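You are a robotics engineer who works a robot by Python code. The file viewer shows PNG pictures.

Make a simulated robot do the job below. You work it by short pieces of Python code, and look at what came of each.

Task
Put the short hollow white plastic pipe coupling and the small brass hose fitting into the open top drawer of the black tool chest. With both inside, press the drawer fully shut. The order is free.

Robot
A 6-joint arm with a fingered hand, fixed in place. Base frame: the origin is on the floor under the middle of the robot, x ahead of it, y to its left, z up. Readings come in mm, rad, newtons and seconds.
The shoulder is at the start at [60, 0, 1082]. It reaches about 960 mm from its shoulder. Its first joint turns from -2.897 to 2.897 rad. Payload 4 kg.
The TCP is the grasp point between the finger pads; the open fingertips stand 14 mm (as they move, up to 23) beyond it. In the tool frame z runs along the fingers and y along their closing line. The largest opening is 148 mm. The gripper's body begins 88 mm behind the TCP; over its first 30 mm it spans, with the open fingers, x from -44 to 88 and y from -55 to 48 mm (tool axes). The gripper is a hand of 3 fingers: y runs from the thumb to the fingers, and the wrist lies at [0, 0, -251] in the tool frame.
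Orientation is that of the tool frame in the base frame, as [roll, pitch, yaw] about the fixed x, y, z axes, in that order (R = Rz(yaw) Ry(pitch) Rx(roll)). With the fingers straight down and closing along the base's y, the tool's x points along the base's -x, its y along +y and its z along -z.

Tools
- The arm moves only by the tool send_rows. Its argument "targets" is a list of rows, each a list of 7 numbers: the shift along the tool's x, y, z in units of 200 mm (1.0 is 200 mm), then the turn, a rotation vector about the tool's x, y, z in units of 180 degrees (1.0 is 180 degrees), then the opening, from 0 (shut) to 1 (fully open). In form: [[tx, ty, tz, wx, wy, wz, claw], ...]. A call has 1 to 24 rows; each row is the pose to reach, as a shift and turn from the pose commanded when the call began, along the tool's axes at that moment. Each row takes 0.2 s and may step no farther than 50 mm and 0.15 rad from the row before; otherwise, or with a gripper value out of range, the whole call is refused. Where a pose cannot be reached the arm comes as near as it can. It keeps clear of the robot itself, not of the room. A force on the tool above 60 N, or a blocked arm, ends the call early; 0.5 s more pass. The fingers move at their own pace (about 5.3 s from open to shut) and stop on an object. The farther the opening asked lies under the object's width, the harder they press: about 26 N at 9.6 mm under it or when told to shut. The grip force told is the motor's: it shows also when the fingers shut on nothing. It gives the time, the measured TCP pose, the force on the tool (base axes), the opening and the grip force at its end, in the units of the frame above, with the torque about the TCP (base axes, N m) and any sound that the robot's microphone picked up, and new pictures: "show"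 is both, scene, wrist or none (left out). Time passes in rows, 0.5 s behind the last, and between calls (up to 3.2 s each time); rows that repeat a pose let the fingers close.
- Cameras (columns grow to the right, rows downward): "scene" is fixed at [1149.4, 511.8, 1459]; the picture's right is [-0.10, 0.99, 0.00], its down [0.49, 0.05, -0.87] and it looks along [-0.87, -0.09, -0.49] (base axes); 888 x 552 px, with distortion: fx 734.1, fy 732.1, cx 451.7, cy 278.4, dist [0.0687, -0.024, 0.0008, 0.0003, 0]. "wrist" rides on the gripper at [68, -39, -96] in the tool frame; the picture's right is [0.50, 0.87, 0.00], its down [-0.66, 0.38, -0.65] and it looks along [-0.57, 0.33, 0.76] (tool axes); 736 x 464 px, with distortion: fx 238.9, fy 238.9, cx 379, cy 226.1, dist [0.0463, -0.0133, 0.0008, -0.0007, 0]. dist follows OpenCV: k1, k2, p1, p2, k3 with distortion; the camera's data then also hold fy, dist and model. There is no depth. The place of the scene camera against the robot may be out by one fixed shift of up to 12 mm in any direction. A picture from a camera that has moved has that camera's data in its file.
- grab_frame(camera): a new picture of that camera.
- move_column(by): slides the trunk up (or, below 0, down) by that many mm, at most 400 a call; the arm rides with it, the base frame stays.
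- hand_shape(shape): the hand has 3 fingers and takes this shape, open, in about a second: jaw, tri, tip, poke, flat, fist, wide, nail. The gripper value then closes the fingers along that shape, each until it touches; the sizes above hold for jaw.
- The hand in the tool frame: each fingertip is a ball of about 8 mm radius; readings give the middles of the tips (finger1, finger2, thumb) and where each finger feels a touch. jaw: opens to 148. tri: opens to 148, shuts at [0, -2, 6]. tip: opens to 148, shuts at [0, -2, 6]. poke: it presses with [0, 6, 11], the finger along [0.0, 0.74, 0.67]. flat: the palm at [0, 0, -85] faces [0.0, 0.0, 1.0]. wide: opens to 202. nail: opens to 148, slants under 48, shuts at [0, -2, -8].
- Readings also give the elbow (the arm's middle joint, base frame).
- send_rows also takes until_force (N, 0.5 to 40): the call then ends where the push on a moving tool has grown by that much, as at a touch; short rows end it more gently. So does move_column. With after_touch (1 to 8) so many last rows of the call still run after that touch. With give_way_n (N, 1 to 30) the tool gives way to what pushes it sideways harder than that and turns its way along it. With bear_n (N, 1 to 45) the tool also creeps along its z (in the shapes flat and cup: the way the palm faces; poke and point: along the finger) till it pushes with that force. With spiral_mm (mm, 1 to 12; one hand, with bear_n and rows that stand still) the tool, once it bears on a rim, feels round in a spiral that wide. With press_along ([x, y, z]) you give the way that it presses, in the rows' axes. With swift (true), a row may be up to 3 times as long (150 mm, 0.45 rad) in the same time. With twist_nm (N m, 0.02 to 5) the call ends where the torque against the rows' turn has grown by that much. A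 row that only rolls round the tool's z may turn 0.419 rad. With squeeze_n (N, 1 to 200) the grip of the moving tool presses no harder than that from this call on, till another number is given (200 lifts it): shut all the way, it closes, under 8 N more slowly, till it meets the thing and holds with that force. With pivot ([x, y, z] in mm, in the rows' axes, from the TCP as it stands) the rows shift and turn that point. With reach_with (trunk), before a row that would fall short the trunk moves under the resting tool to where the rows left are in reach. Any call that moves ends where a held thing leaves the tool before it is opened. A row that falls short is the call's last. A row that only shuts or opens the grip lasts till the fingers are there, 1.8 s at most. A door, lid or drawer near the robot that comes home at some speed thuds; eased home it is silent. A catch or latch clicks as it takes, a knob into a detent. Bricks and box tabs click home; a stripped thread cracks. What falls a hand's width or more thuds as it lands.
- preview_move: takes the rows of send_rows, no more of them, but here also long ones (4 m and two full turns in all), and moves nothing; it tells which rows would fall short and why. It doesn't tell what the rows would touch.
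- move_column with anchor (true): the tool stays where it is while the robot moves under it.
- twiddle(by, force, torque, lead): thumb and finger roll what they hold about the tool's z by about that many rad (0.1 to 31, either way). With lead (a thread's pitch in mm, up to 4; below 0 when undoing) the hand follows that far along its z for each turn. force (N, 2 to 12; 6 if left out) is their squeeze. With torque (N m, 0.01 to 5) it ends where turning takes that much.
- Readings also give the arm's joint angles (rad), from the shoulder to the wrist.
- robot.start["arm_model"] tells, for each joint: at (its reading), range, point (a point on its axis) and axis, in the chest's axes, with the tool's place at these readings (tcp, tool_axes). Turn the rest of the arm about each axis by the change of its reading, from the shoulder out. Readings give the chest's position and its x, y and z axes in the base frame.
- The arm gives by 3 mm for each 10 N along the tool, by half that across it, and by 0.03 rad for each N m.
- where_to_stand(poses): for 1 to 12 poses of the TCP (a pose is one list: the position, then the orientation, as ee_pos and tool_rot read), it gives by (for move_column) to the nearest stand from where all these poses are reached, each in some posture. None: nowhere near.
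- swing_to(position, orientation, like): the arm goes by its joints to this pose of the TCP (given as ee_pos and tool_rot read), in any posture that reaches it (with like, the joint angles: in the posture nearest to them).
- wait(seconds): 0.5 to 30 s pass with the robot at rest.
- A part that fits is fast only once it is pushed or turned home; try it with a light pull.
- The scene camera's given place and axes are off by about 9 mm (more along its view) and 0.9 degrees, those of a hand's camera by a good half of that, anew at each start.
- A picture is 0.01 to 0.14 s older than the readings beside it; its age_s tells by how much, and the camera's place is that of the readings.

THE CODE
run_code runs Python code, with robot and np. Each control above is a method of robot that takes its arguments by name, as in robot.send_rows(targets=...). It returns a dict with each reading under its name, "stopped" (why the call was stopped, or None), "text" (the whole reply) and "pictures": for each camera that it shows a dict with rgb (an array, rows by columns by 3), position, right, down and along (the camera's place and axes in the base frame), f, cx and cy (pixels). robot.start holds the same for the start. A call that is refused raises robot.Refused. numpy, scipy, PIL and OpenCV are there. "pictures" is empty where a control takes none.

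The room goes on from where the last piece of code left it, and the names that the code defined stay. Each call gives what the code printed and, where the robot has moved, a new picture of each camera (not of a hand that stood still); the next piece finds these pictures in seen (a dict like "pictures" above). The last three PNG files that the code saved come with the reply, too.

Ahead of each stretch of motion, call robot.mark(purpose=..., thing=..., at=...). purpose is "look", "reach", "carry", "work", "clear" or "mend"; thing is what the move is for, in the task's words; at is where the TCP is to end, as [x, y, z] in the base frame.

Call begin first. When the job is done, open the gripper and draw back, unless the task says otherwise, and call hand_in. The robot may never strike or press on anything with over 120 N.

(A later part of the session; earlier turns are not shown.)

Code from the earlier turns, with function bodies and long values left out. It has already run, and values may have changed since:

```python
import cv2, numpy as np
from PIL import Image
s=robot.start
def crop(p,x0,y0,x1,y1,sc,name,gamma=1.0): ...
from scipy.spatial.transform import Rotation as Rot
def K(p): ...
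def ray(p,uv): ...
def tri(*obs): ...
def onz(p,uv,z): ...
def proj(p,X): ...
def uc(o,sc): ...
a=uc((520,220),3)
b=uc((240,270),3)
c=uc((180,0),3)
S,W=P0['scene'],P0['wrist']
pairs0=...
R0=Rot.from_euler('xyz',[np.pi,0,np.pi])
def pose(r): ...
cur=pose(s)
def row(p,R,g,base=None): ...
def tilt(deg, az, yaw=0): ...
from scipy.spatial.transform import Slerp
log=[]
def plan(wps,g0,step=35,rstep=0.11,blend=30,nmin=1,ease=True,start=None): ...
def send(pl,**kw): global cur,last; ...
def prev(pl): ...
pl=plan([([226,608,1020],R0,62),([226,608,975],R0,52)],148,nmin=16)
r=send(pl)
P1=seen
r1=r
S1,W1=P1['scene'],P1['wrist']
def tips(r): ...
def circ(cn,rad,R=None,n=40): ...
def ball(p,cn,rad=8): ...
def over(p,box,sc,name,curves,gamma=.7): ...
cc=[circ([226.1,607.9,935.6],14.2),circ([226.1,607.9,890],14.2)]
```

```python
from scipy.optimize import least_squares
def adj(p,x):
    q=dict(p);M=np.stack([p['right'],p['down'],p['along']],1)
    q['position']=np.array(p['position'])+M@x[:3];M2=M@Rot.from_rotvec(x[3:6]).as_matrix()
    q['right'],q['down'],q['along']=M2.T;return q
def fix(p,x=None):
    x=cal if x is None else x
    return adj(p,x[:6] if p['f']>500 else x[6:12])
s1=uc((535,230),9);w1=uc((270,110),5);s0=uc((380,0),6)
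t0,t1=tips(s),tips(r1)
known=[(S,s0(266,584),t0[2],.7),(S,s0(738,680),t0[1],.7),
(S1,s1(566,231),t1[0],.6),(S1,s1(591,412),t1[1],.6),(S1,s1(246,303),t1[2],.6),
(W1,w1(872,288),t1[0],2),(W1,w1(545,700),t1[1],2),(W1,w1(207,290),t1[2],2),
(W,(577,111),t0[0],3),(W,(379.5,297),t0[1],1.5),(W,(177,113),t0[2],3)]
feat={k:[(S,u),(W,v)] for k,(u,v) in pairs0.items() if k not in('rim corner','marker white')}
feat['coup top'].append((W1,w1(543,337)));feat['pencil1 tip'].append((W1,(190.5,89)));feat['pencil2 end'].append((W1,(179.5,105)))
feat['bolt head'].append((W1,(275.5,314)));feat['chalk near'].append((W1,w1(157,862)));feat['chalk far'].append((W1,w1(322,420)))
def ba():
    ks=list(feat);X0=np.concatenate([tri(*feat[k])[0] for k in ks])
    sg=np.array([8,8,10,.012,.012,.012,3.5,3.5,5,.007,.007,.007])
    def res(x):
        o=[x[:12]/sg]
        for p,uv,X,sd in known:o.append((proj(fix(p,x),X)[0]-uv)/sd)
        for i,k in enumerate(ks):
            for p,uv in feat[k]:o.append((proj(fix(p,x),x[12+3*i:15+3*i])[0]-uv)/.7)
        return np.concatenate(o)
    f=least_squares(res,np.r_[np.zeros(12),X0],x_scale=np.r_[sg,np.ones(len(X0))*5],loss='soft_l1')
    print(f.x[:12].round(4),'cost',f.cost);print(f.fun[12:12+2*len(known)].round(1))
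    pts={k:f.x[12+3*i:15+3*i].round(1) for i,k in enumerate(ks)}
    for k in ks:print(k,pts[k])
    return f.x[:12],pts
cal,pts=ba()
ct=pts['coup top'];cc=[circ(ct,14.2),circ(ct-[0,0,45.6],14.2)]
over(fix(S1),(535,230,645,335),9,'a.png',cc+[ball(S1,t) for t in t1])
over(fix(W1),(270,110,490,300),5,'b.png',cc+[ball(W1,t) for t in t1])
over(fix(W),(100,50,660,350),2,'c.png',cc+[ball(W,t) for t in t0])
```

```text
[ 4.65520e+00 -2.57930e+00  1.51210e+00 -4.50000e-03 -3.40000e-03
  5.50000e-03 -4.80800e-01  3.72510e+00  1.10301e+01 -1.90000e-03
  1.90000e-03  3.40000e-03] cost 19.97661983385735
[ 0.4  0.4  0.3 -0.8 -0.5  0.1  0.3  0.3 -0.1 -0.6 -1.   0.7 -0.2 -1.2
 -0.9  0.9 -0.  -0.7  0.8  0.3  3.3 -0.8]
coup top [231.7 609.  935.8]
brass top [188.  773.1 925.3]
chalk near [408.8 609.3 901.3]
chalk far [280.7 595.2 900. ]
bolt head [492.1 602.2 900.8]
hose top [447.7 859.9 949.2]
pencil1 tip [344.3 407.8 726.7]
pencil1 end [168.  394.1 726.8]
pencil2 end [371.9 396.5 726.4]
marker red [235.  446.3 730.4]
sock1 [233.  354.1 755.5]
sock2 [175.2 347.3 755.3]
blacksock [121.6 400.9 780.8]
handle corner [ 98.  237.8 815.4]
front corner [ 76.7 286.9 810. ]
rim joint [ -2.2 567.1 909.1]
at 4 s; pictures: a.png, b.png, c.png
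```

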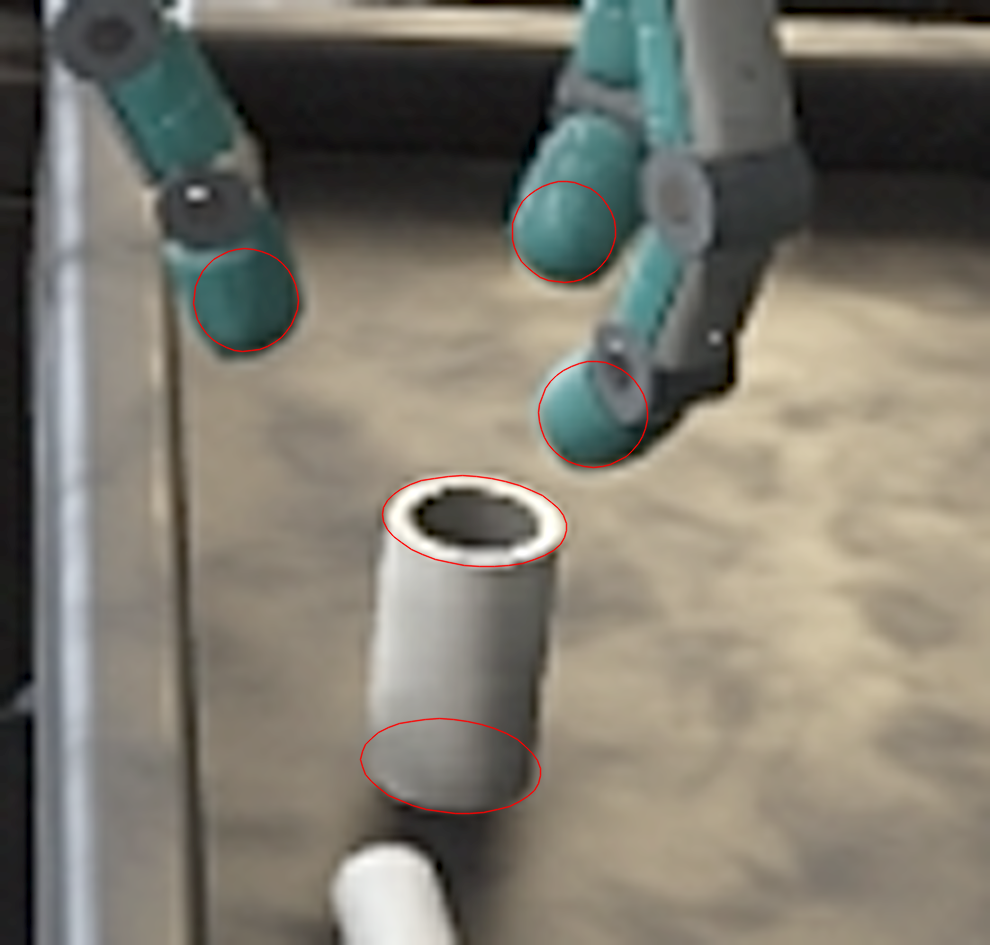

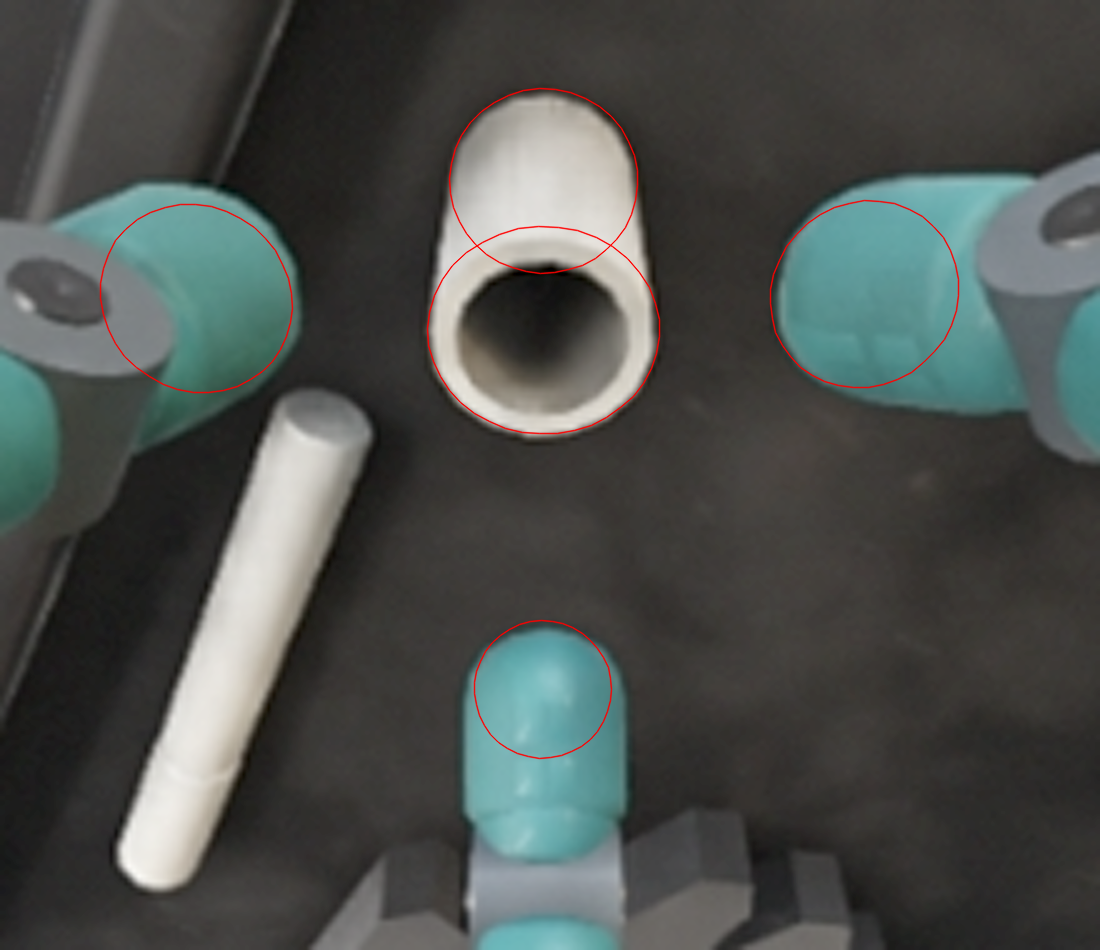

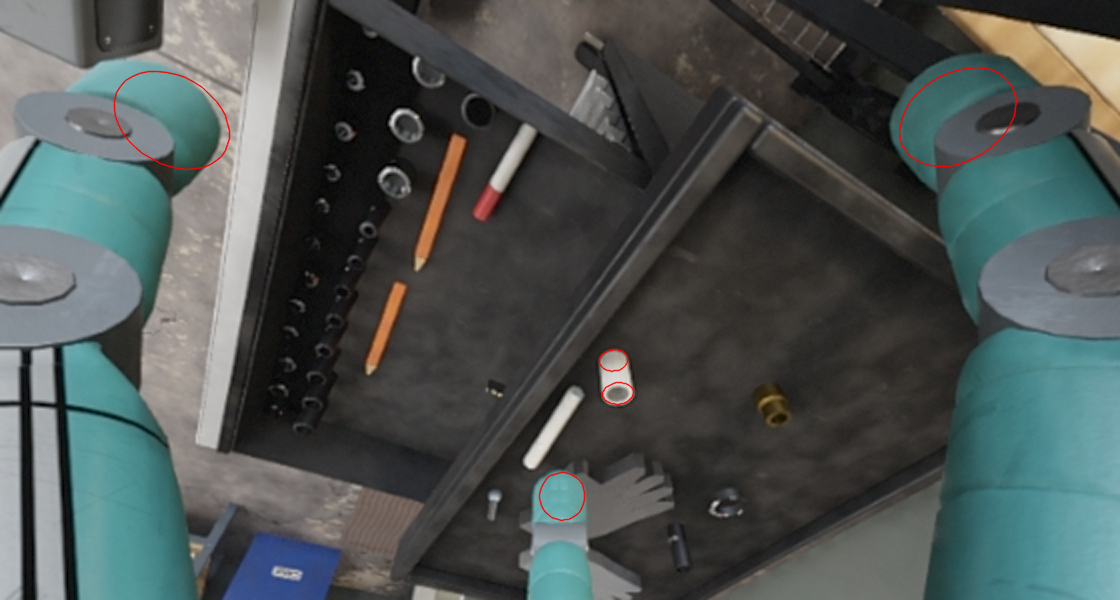

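```python
def send(pl,**kw):
    global cur,last
    r=robot.send_rows(targets=[row(*q) for q in pl],**kw)
    cur=pose(r);last=r;log.append(r);print('\n'.join(l for l in r['text'].split('\n') if not l.startswith('chest axes')));return r
cur=pose(r1)
pl=plan([([231,608.7,952],R0,47),([231,608.7,926],R0,44)],52,step=15,blend=8)
r=send(pl)
```

```text
clock: 6.1
ee_pos: [232.0, 609.9, 925.1]
tool_rot: [-3.141, 0.0, 3.141]
force: [0.3, -0.6, 0.3]
torque: [-0.02, 0.02, -0.01]
finger_gap: 46.2
grip_force: 0.0
shape: jaw
fingertips: [[26.1, 14.9, 6.0], [-26.1, 15.2, 6.0], [0.6, -30.6, 6.5]]
joint angles: [-1.295, 0.932, 0.0, 1.112, -0.361, 1.295, -0.637]
elbow: [152.8, 322.5, 1286.3]
joints allow a turn about the tool's z of: [3.665, -2.269]
trunk travel left (down, up): [-513.0, 77.0]
chest position: [-0.1, 1.7, 1082.4]
at 6 s; pictures: scene, wrist
```

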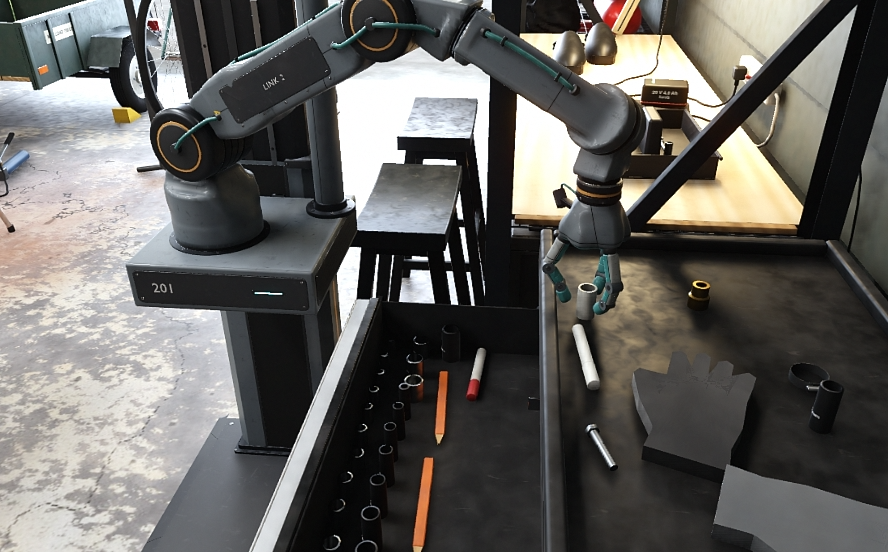

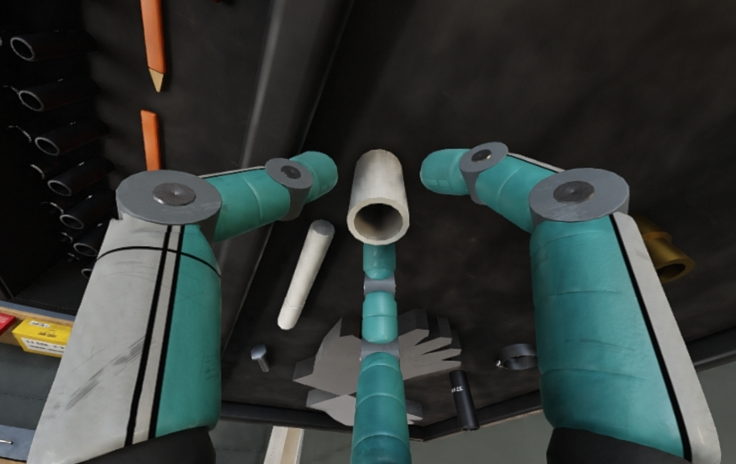

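```python
P2=seen;r2=r;S2,W2=P2['scene'],P2['wrist']
print(proj(fix(W2),ct),tri((fix(W2),(378.5,221.5)),(fix(S),a(203,203))))
cur=(cur[0],R0)
r=send([(cur[0],R0,0)],squeeze_n=14)
```

```text
[[380.2753051  223.10371527]] (array([231.6, 608.6, 935.5]), [0.6, 0.6])
clock: 8.0
ee_pos: [232.0, 609.9, 925.1]
tool_rot: [-3.141, 0.0, 3.141]
force: [0.0, -0.4, 0.3]
mean force: [-0.07, -0.02, -0.05]
torque: [0.01, 0.04, 0.0]
finger_gap: 24.7
grip_force: 13.7
shape: jaw
fingertips: [[16.2, 8.5, 4.6], [-15.3, 9.7, 5.1], [-0.7, -19.0, 4.9]]
touch: [[11.0, 6.6, 4.7], [-12.4, 6.4, 5.1], [-0.1, -13.1, 5.4]]
joint angles: [-1.295, 0.932, 0.0, 1.112, -0.361, 1.295, -0.637]
elbow: [152.8, 322.5, 1286.3]
joints allow a turn about the tool's z of: [3.665, -2.269]
trunk travel left (down, up): [-513.0, 77.0]
chest position: [-0.2, 1.7, 1082.4]
at 8 s; pictures: scene, wrist
```

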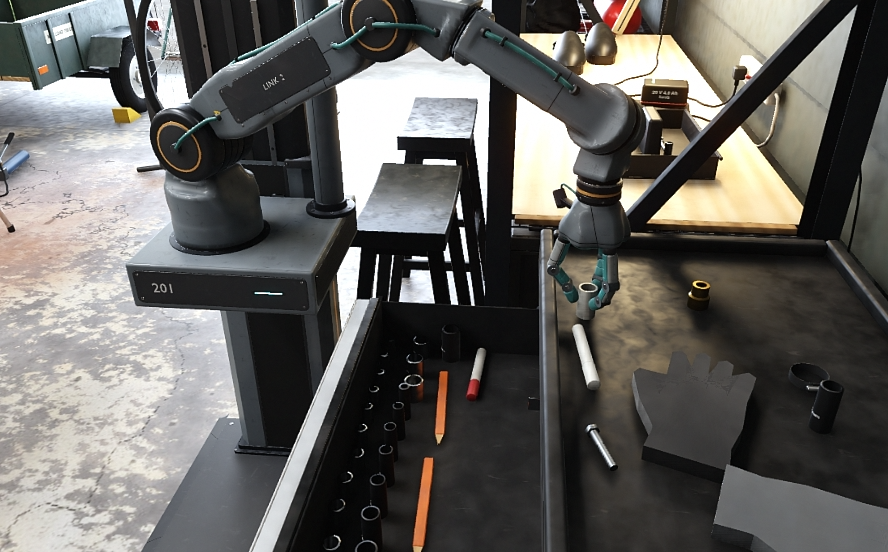

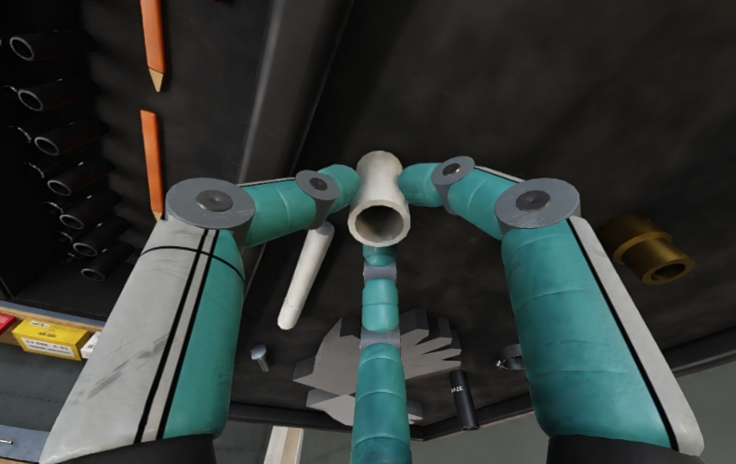

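```python
P3=seen;r3=r;S3,W3=P3['scene'],P3['wrist']
pl=plan([([232,610,988],R0,0),([425,470,988],R0,0),([435,465,900],R0,0),([435,465,775],R0,0)],0,step=32,blend=40)
prev(pl)
robot.mark(purpose='carry',thing='white plastic pipe coupling',at=[435,465,756])
r=send(pl)
```

```text
19 every row is in reach
fingertips at the last pose, as now bent (base frame): [[419.0, 474.0, 771.0], [451.0, 474.0, 771.0], [435.0, 446.0, 771.0]]
clock: 12.4
ee_pos: [434.3, 463.6, 774.7]
tool_rot: [-3.141, 0.0, 3.141]
force: [0.6, 0.3, -0.9]
torque: [0.0, 0.0, -0.04]
finger_gap: 24.7
grip_force: 14.0
shape: jaw
fingertips: [[16.2, 8.5, 4.6], [-15.3, 9.7, 5.1], [-0.7, -19.0, 4.9]]
touch: [[11.3, 6.9, 5.0], [-12.0, 6.3, 4.8], [0.5, -14.6, 5.6]]
joint angles: [-0.89, 1.07, 0.0, 1.354, -0.218, 0.834, -0.897]
elbow: [289.4, 281.9, 1236.5]
joints allow a turn about the tool's z of: [3.84, -2.094]
trunk travel left (down, up): [-513.0, 77.0]
chest position: [0.4, 1.4, 1082.4]
at 12 s; pictures: scene, wrist
```

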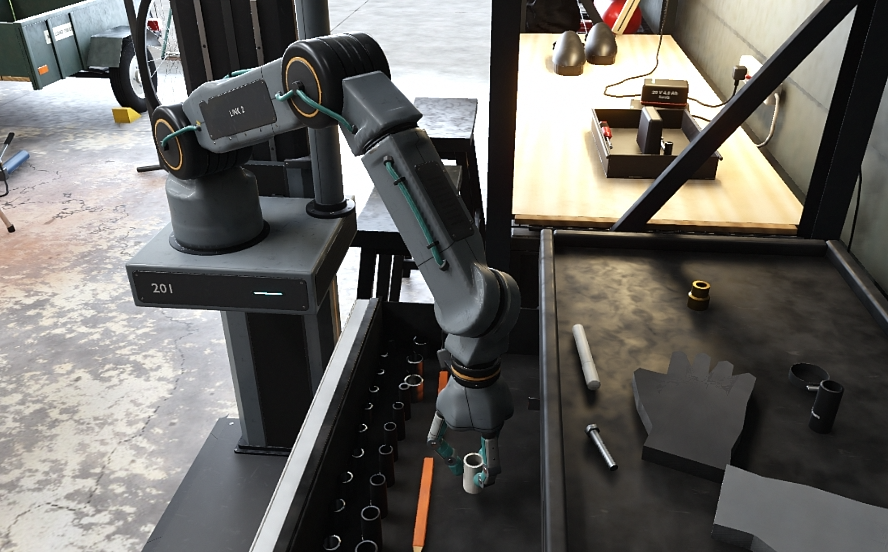

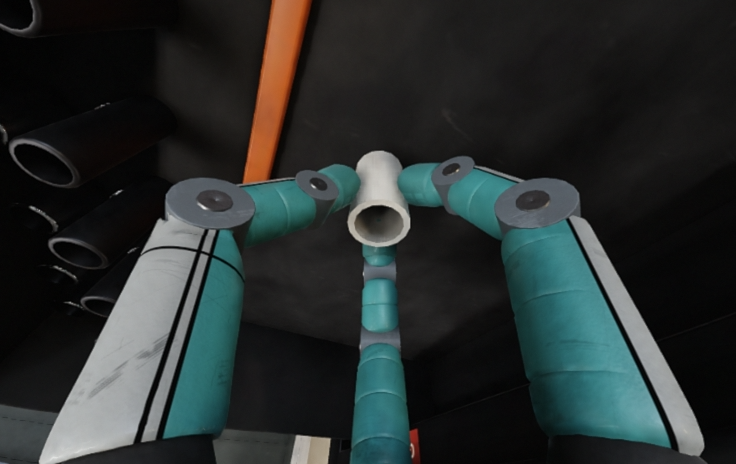

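```python
P4=seen;r4=r
p=cur[0].copy()
pl=[(p-[0,0,d],R0,0) for d in np.r_[4,8,np.arange(10.5,34,2.5)]]
r=send(pl,until_force=2.5)
```

```text
clock: 14.8
ee_pos: [435.5, 464.2, 754.4]
tool_rot: [-3.141, 0.0, 3.141]
force: [0.5, 0.2, 1.8]
torque: [-0.04, 0.01, 0.03]
finger_gap: 24.8
grip_force: 13.8
shape: jaw
fingertips: [[16.2, 8.5, 4.6], [-15.3, 9.7, 5.1], [-0.7, -19.0, 4.9]]
touch: [[11.7, 5.7, 4.8], [-12.3, 6.1, 5.4], [-0.3, -13.5, 5.4]]
joint angles: [-0.89, 1.11, 0.0, 1.339, -0.211, 0.805, -0.89]
elbow: [291.7, 286.2, 1222.9]
joints allow a turn about the tool's z of: [3.84, -2.094]
trunk travel left (down, up): [-513.0, 77.0]
chest position: [0.4, 1.4, 1082.4]
stopped in row 9: the force on the tool changed by as much as was asked; the commanded pose now lies on the row's line, as far along as the tool got
at 15 s; pictures: scene, wrist
```

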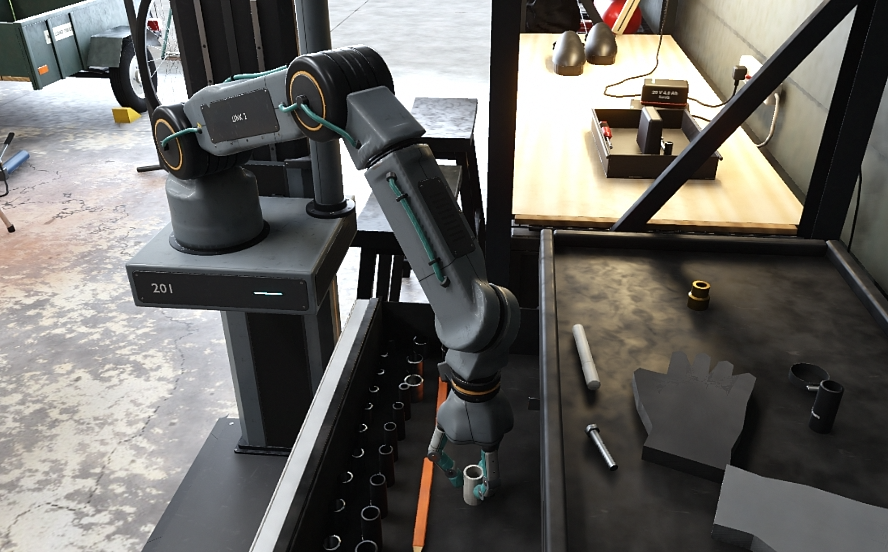

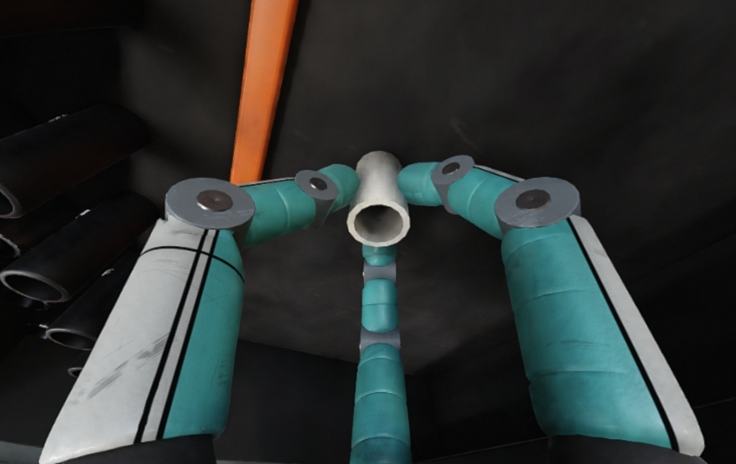

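```python
P5=seen;r5=r
feat['brass top'].append((W3,(668,271.5)));feat['coup top'].append((W2,(378.5,221.5)))
feat['pencil1 tip'].append((W2,(159,93)));feat['pencil2 end'].append((W2,(148.5,112)));feat['bolt head'].append((W2,(258.5,352)))
cal,pts=ba()
bt=pts['brass top']
bc=[circ(bt,13),circ(bt-[0,0,16],16),circ(bt-[0,0,35],16)]
over(fix(W3),(590,195,710,300),8,'a.png',bc)
over(fix(S3),(670,265,730,325),14,'b.png',bc)
for t in (14,16,18,20,22):
  for z in (912,960):
    print(t,z,robot.preview_move(targets=[row([435,465,990],R0,60),row([187,773,z],tilt(t,81),60)])['text'].split('\n')[0][:150])
```

```text
[ 5.79310e+00 -2.50570e+00  1.18750e+00 -4.20000e-03 -4.60000e-03
  6.40000e-03 -8.38000e-02  3.72300e+00  1.13487e+01 -1.90000e-03
  5.00000e-04  5.00000e-04] cost 24.56056643777058
[ 0.5  0.7  0.2 -0.7 -0.4  0.   0.4  0.3  0.  -0.6 -1.1  0.7 -0.5 -1.1
 -1.2  0.8  0.2 -0.7  0.5  0.4  3.  -1.1]
coup top [231.7 608.7 935.2]
brass top [187.9 772.9 925.5]
chalk near [408.8 609.5 901.3]
chalk far [280.8 595.3 900. ]
bolt head [492.  602.  900.5]
hose top [447.3 860.1 948.6]
pencil1 tip [344.8 407.1 727.6]
pencil1 end [168.5 393.6 727.4]
pencil2 end [372.7 396.2 727.2]
marker red [235.5 445.8 730.9]
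sock1 [233.6 353.7 756.1]
sock2 [175.8 346.9 755.9]
blacksock [122.1 400.4 781.3]
handle corner [ 98.7 237.4 816.2]
front corner [ 77.3 286.4 810.7]
rim joint [ -2.  566.5 909.2]
14 912 would fall short: row 2 (row 2: the arm is stretched; short by 30.0 mm and 0.017 rad; no clear posture reaches the last pose from here; it does with t
14 960 would fall short: row 2 (row 2: the arm is stretched; short by 46.0 mm and 0.017 rad; no clear posture reaches the last pose from here; it does with t
16 912 would fall short: row 2 (row 2: the arm is stretched; short by 11.0 mm and 0.0 rad; no clear posture reaches the last pose from here; it does with the
16 960 would fall short: row 2 (row 2: the arm is stretched; short by 28.0 mm and 0.017 rad; no clear posture reaches the last pose from here; it does with t
18 912 every row is in reach
18 960 would fall short: row 2 (row 2: the arm is stretched; short by 10.0 mm and 0.0 rad; the last pose is in reach with the trunk moved by 50.0 mm; with re
20 912 every row is in reach
20 960 every row is in reach
22 912 every row is in reach
22 960 every row is in reach
at 15 s; pictures: scene, wrist, a.png, b.png
```

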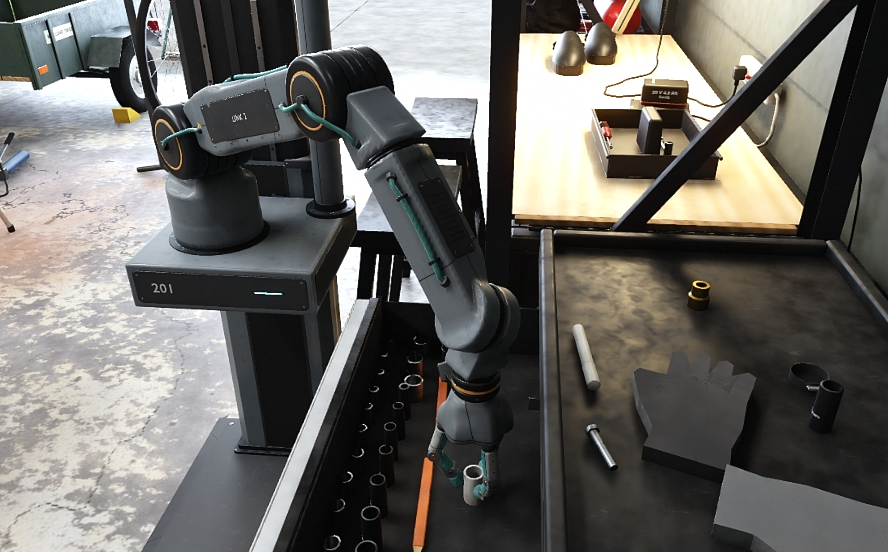

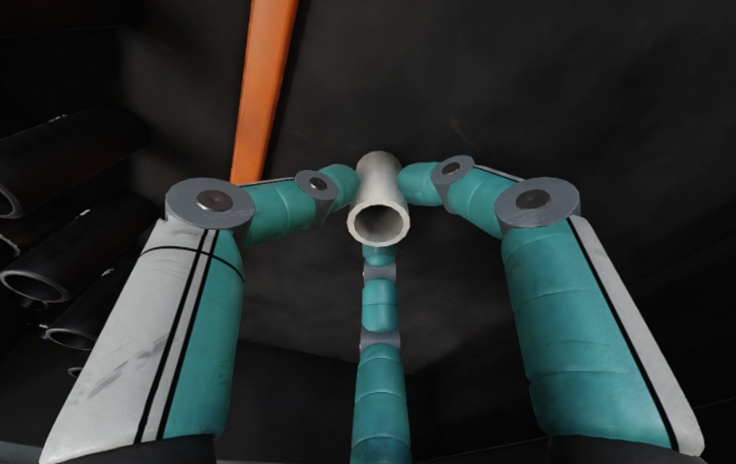

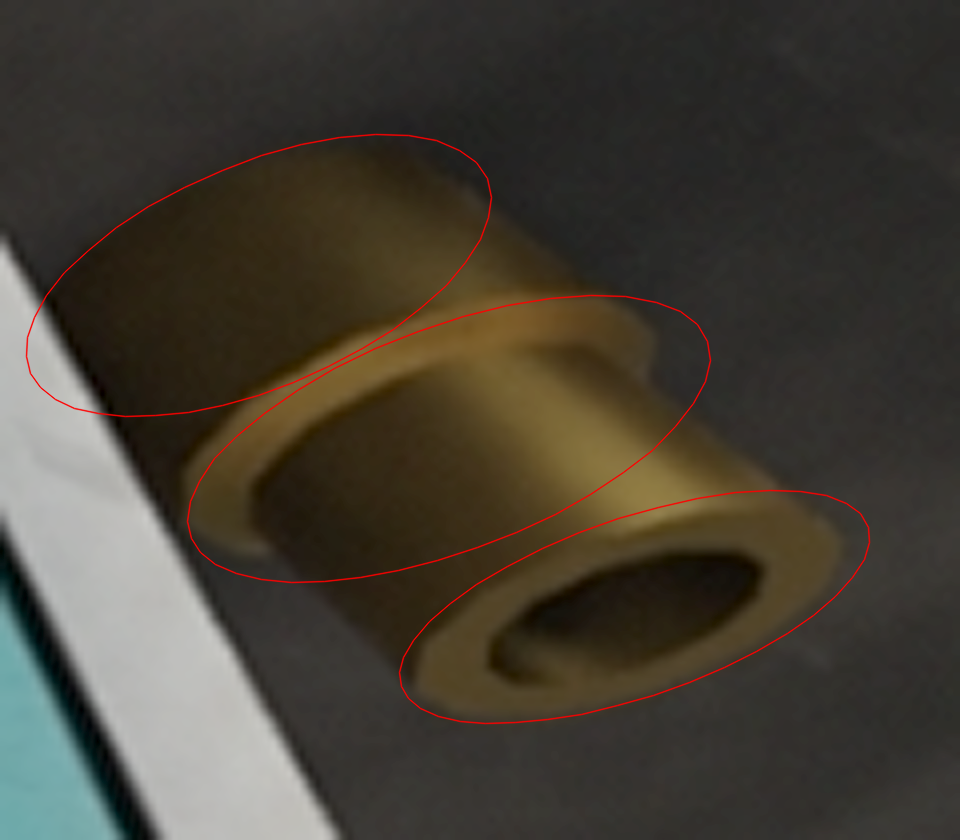

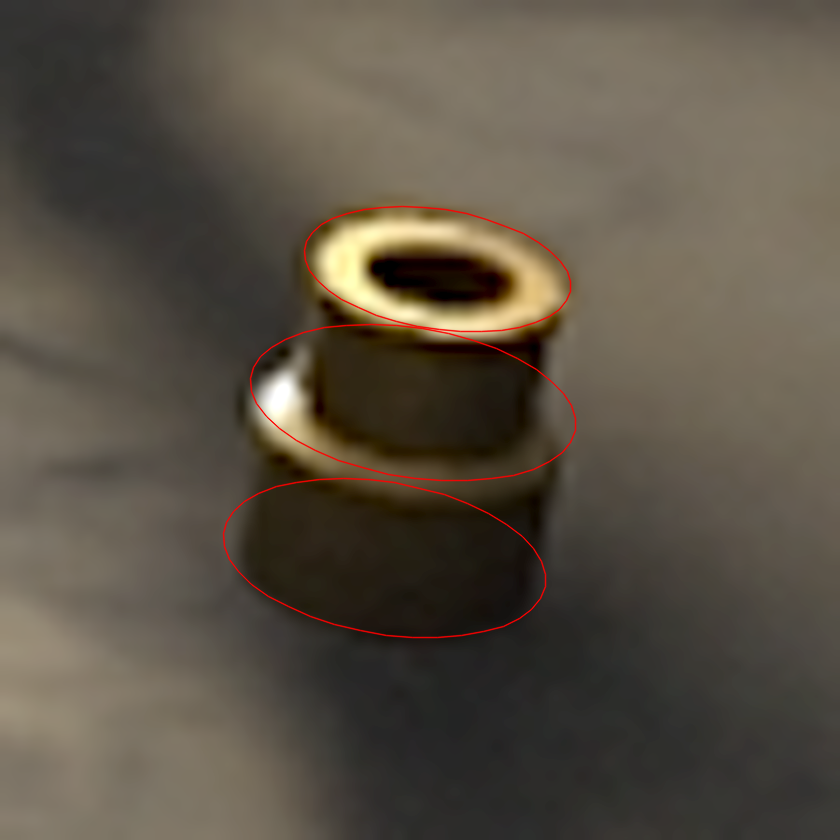

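```python
cur=(cur[0],R0);p=cur[0].copy()
RB=tilt(20,80.6,-9.4)
GB=np.array([186.9,767.9,917.5])
robot.mark(purpose='clear',thing='white plastic pipe coupling',at=p.tolist())
r=send([(p,R0,48)])
assert r['finger_gap']>42
cur=(cur[0],R0)
pl=plan([(p+[0,0,90],R0,48),([420,468,980],tilt(3,80.6,-1),48),([198,740,985],RB,48),(GB+[-1,-6,44],RB,48)],48,step=34,blend=40)
prev(pl)
for q in pl: print(q[0].round())
robot.mark(purpose='reach',thing='small brass hose fitting',at=GB.tolist())
r=send(pl)
```

```text
clock: 15.8
ee_pos: [435.2, 464.2, 754.2]
tool_rot: [-3.141, 0.0, 3.141]
force: [-0.2, 0.7, 0.1]
mean force: [0.12, 0.44, 0.6]
torque: [0.02, -0.03, 0.02]
finger_gap: 49.2
grip_force: 0.2
shape: jaw
fingertips: [[27.9, 16.7, 5.9], [-28.4, 16.5, 6.0], [-0.4, -31.6, 4.9]]
joint angles: [-0.89, 1.11, 0.0, 1.34, -0.209, 0.805, -0.888]
elbow: [288.5, 287.0, 1224.3]
joints allow a turn about the tool's z of: [3.84, -2.094]
trunk travel left (down, up): [-513.0, 77.0]
chest position: [0.4, 1.4, 1082.4]
21 every row is in reach
fingertips at the last pose, as now bent (base frame): [[160.0, 783.0, 963.0], [215.0, 774.0, 963.0], [180.0, 733.0, 947.0]]
[435. 464. 765.]
[435. 464. 787.]
[435. 464. 819.]
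[434. 465. 851.]
[431. 465. 883.]
[427. 466. 915.]
[423. 467. 947.]
[415. 476. 969.]
[400. 493. 980.]
[380. 517. 981.]
[360. 542. 981.]
[339. 567. 982.]
[319. 592. 982.]
[299. 617. 983.]
[278. 641. 983.]
[258. 666. 984.]
[238. 691. 984.]
[218. 716. 984.]
[200. 740. 978.]
[190. 755. 969.]
[186. 762. 962.]
clock: 20.5
ee_pos: [184.0, 760.9, 963.6]
tool_rot: [2.795, 0.003, 2.98]
force: [-0.2, -0.5, 0.0]
torque: [-0.04, 0.02, 0.0]
finger_gap: 48.2
grip_force: 0.0
shape: jaw
fingertips: [[27.9, 16.7, 5.9], [-28.4, 16.5, 6.0], [-0.4, -31.6, 4.9]]
joint angles: [-1.41, 1.121, 0.0, 0.63, -0.34, 1.225, -0.337]
elbow: [120.6, 364.4, 1218.2]
joints allow a turn about the tool's z of: [3.316, -2.618]
trunk travel left (down, up): [-513.0, 77.0]
chest position: [-0.3, 1.9, 1082.4]
at 20 s; pictures: scene, wrist
```

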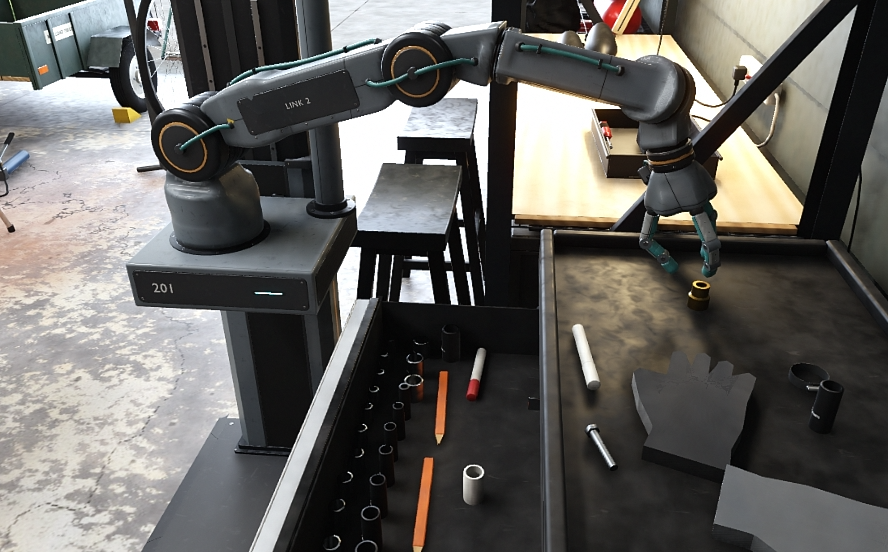

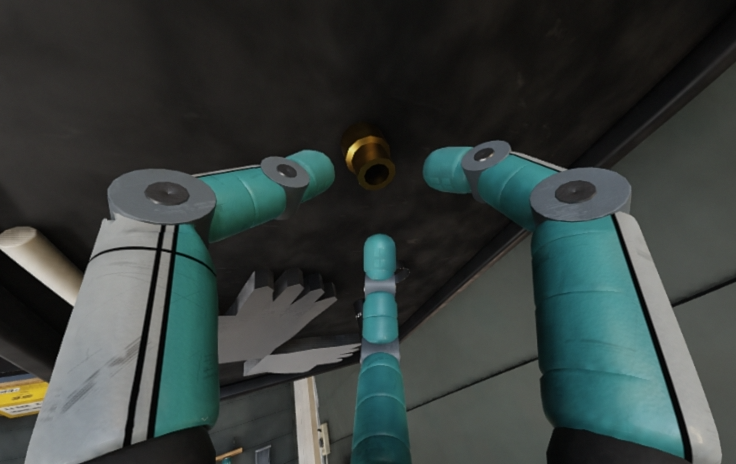

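```python
P6=seen;r6=r;S6,W6=P6['scene'],P6['wrist']
bt=np.array([187.7,772.7,925.5])
bc=[circ(bt,11.75),circ(bt-[0,0,17.5],15),circ(bt-[0,0,35],15)]
over(fix(W6),(300,100,470,290),5,'a.png',bc+[ball(W6,t) for t in tips(r)])
over(fix(S6),(640,230,740,325),9,'b.png',bc+[ball(S6,t) for t in tips(r)])
print(tri((fix(W6),(376.7,174.5)),(fix(W3),(668,271.5))),tri((fix(W6),(376.7,174.5)),(fix(S),a(543,193))))
```

```text
(array([188.7, 771.6, 927. ]), [1.1, 1.1]) (array([190.4, 772.4, 926.4]), [0.2, 0.2])
at 20 s; pictures: a.png, b.png
```

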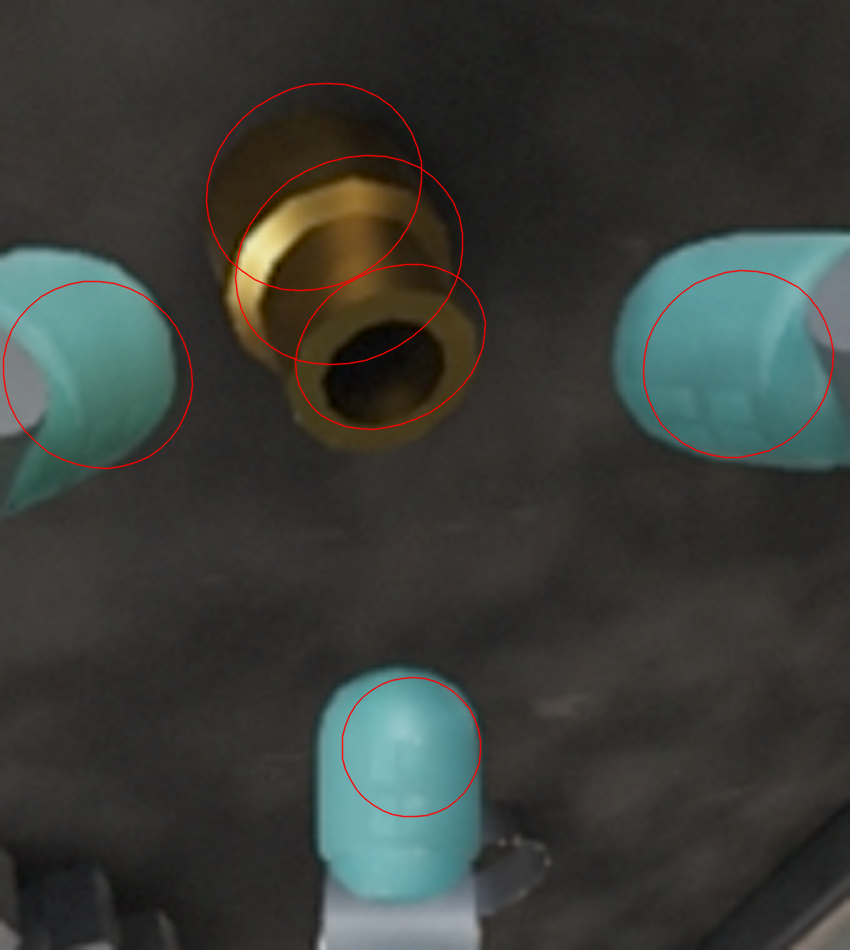

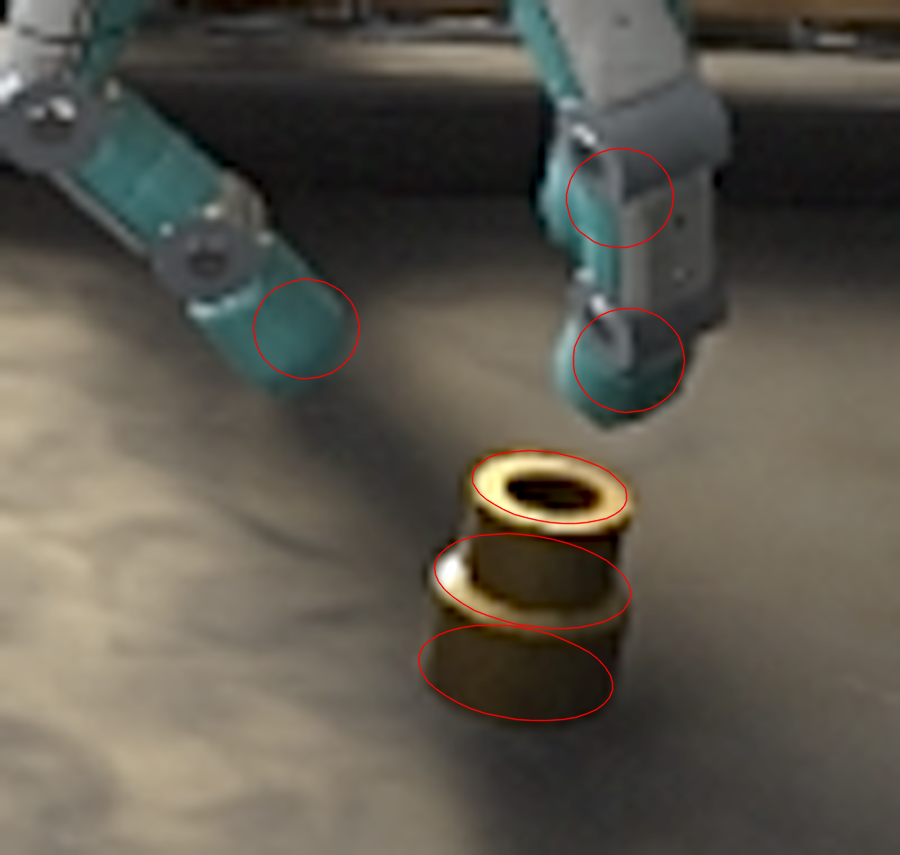

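```python
GB=np.array([188.4,768.6,918.8])
cur=(cur[0],RB)
pl=plan([(GB+[0,-2,20],RB,46),(GB,RB,44)],48,step=12,blend=6)
robot.mark(purpose='reach',thing='small brass hose fitting',at=GB.tolist())
r=send(pl,until_force=4)
```

```text
clock: 22.8
ee_pos: [188.8, 769.7, 918.6]
tool_rot: [2.793, 0.004, 2.981]
force: [0.2, -0.4, 1.7]
torque: [-0.02, 0.03, 0.01]
finger_gap: 44.0
grip_force: 0.1
shape: jaw
fingertips: [[25.0, 14.8, 6.0], [-25.9, 15.5, 5.4], [0.2, -29.9, 6.1]]
joint angles: [-1.405, 1.208, 0.0, 0.579, -0.323, 1.178, -0.328]
elbow: [121.8, 376.9, 1187.5]
joints allow a turn about the tool's z of: [3.316, -2.618]
trunk travel left (down, up): [-513.0, 77.0]
chest position: [-0.3, 1.9, 1082.4]
at 23 s; pictures: scene, wrist
```

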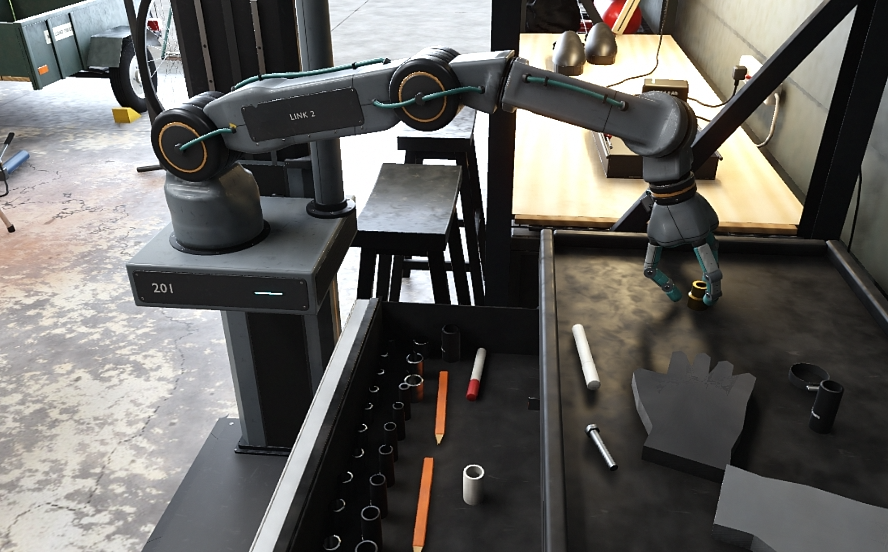

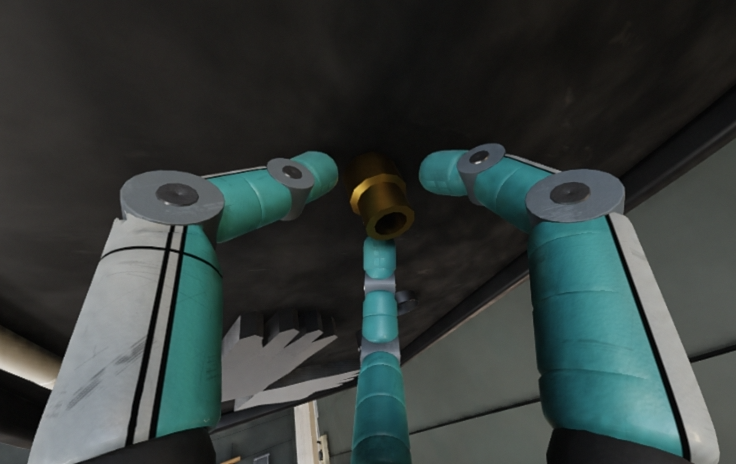

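```python
P7=seen;r7=r;S7,W7=P7['scene'],P7['wrist']
cur=(cur[0],RB)
r=send([(cur[0],RB,0)],squeeze_n=14,show='both')
P8=r['pictures'];r8=r;S8,W8=P8['scene'],P8['wrist']
bt=np.array([189.3,773.2,926.5])
bc=[circ(bt,11.75),circ(bt-[0,0,17.5],15),circ(bt-[0,0,35],15)]
over(fix(W8),(300,120,470,290),5,'a.png',bc)
over(fix(S8),(640,240,740,325),9,'b.png',bc)
over(fix(W7),(300,120,470,290),5,'c.png',bc)
```

```text
clock: 24.4
ee_pos: [188.9, 769.7, 918.2]
tool_rot: [2.795, 0.002, 2.98]
force: [0.3, -0.1, -0.6]
mean force: [0.24, -0.08, 0.04]
torque: [-0.02, 0.01, 0.0]
finger_gap: 23.7
grip_force: 14.1
shape: jaw
fingertips: [[16.5, 8.3, 4.7], [-17.6, 9.0, 4.8], [0.0, -17.3, 4.9]]
touch: [[10.3, 7.8, 4.6], [-13.3, 6.9, 4.0], [0.2, -12.2, 6.8]]
joint angles: [-1.405, 1.21, 0.0, 0.578, -0.323, 1.178, -0.328]
elbow: [121.8, 376.9, 1187.5]
joints allow a turn about the tool's z of: [3.316, -2.618]
trunk travel left (down, up): [-513.0, 77.0]
chest position: [-0.3, 1.9, 1082.4]
at 24 s; pictures: scene, wrist, a.png, b.png, c.png
```

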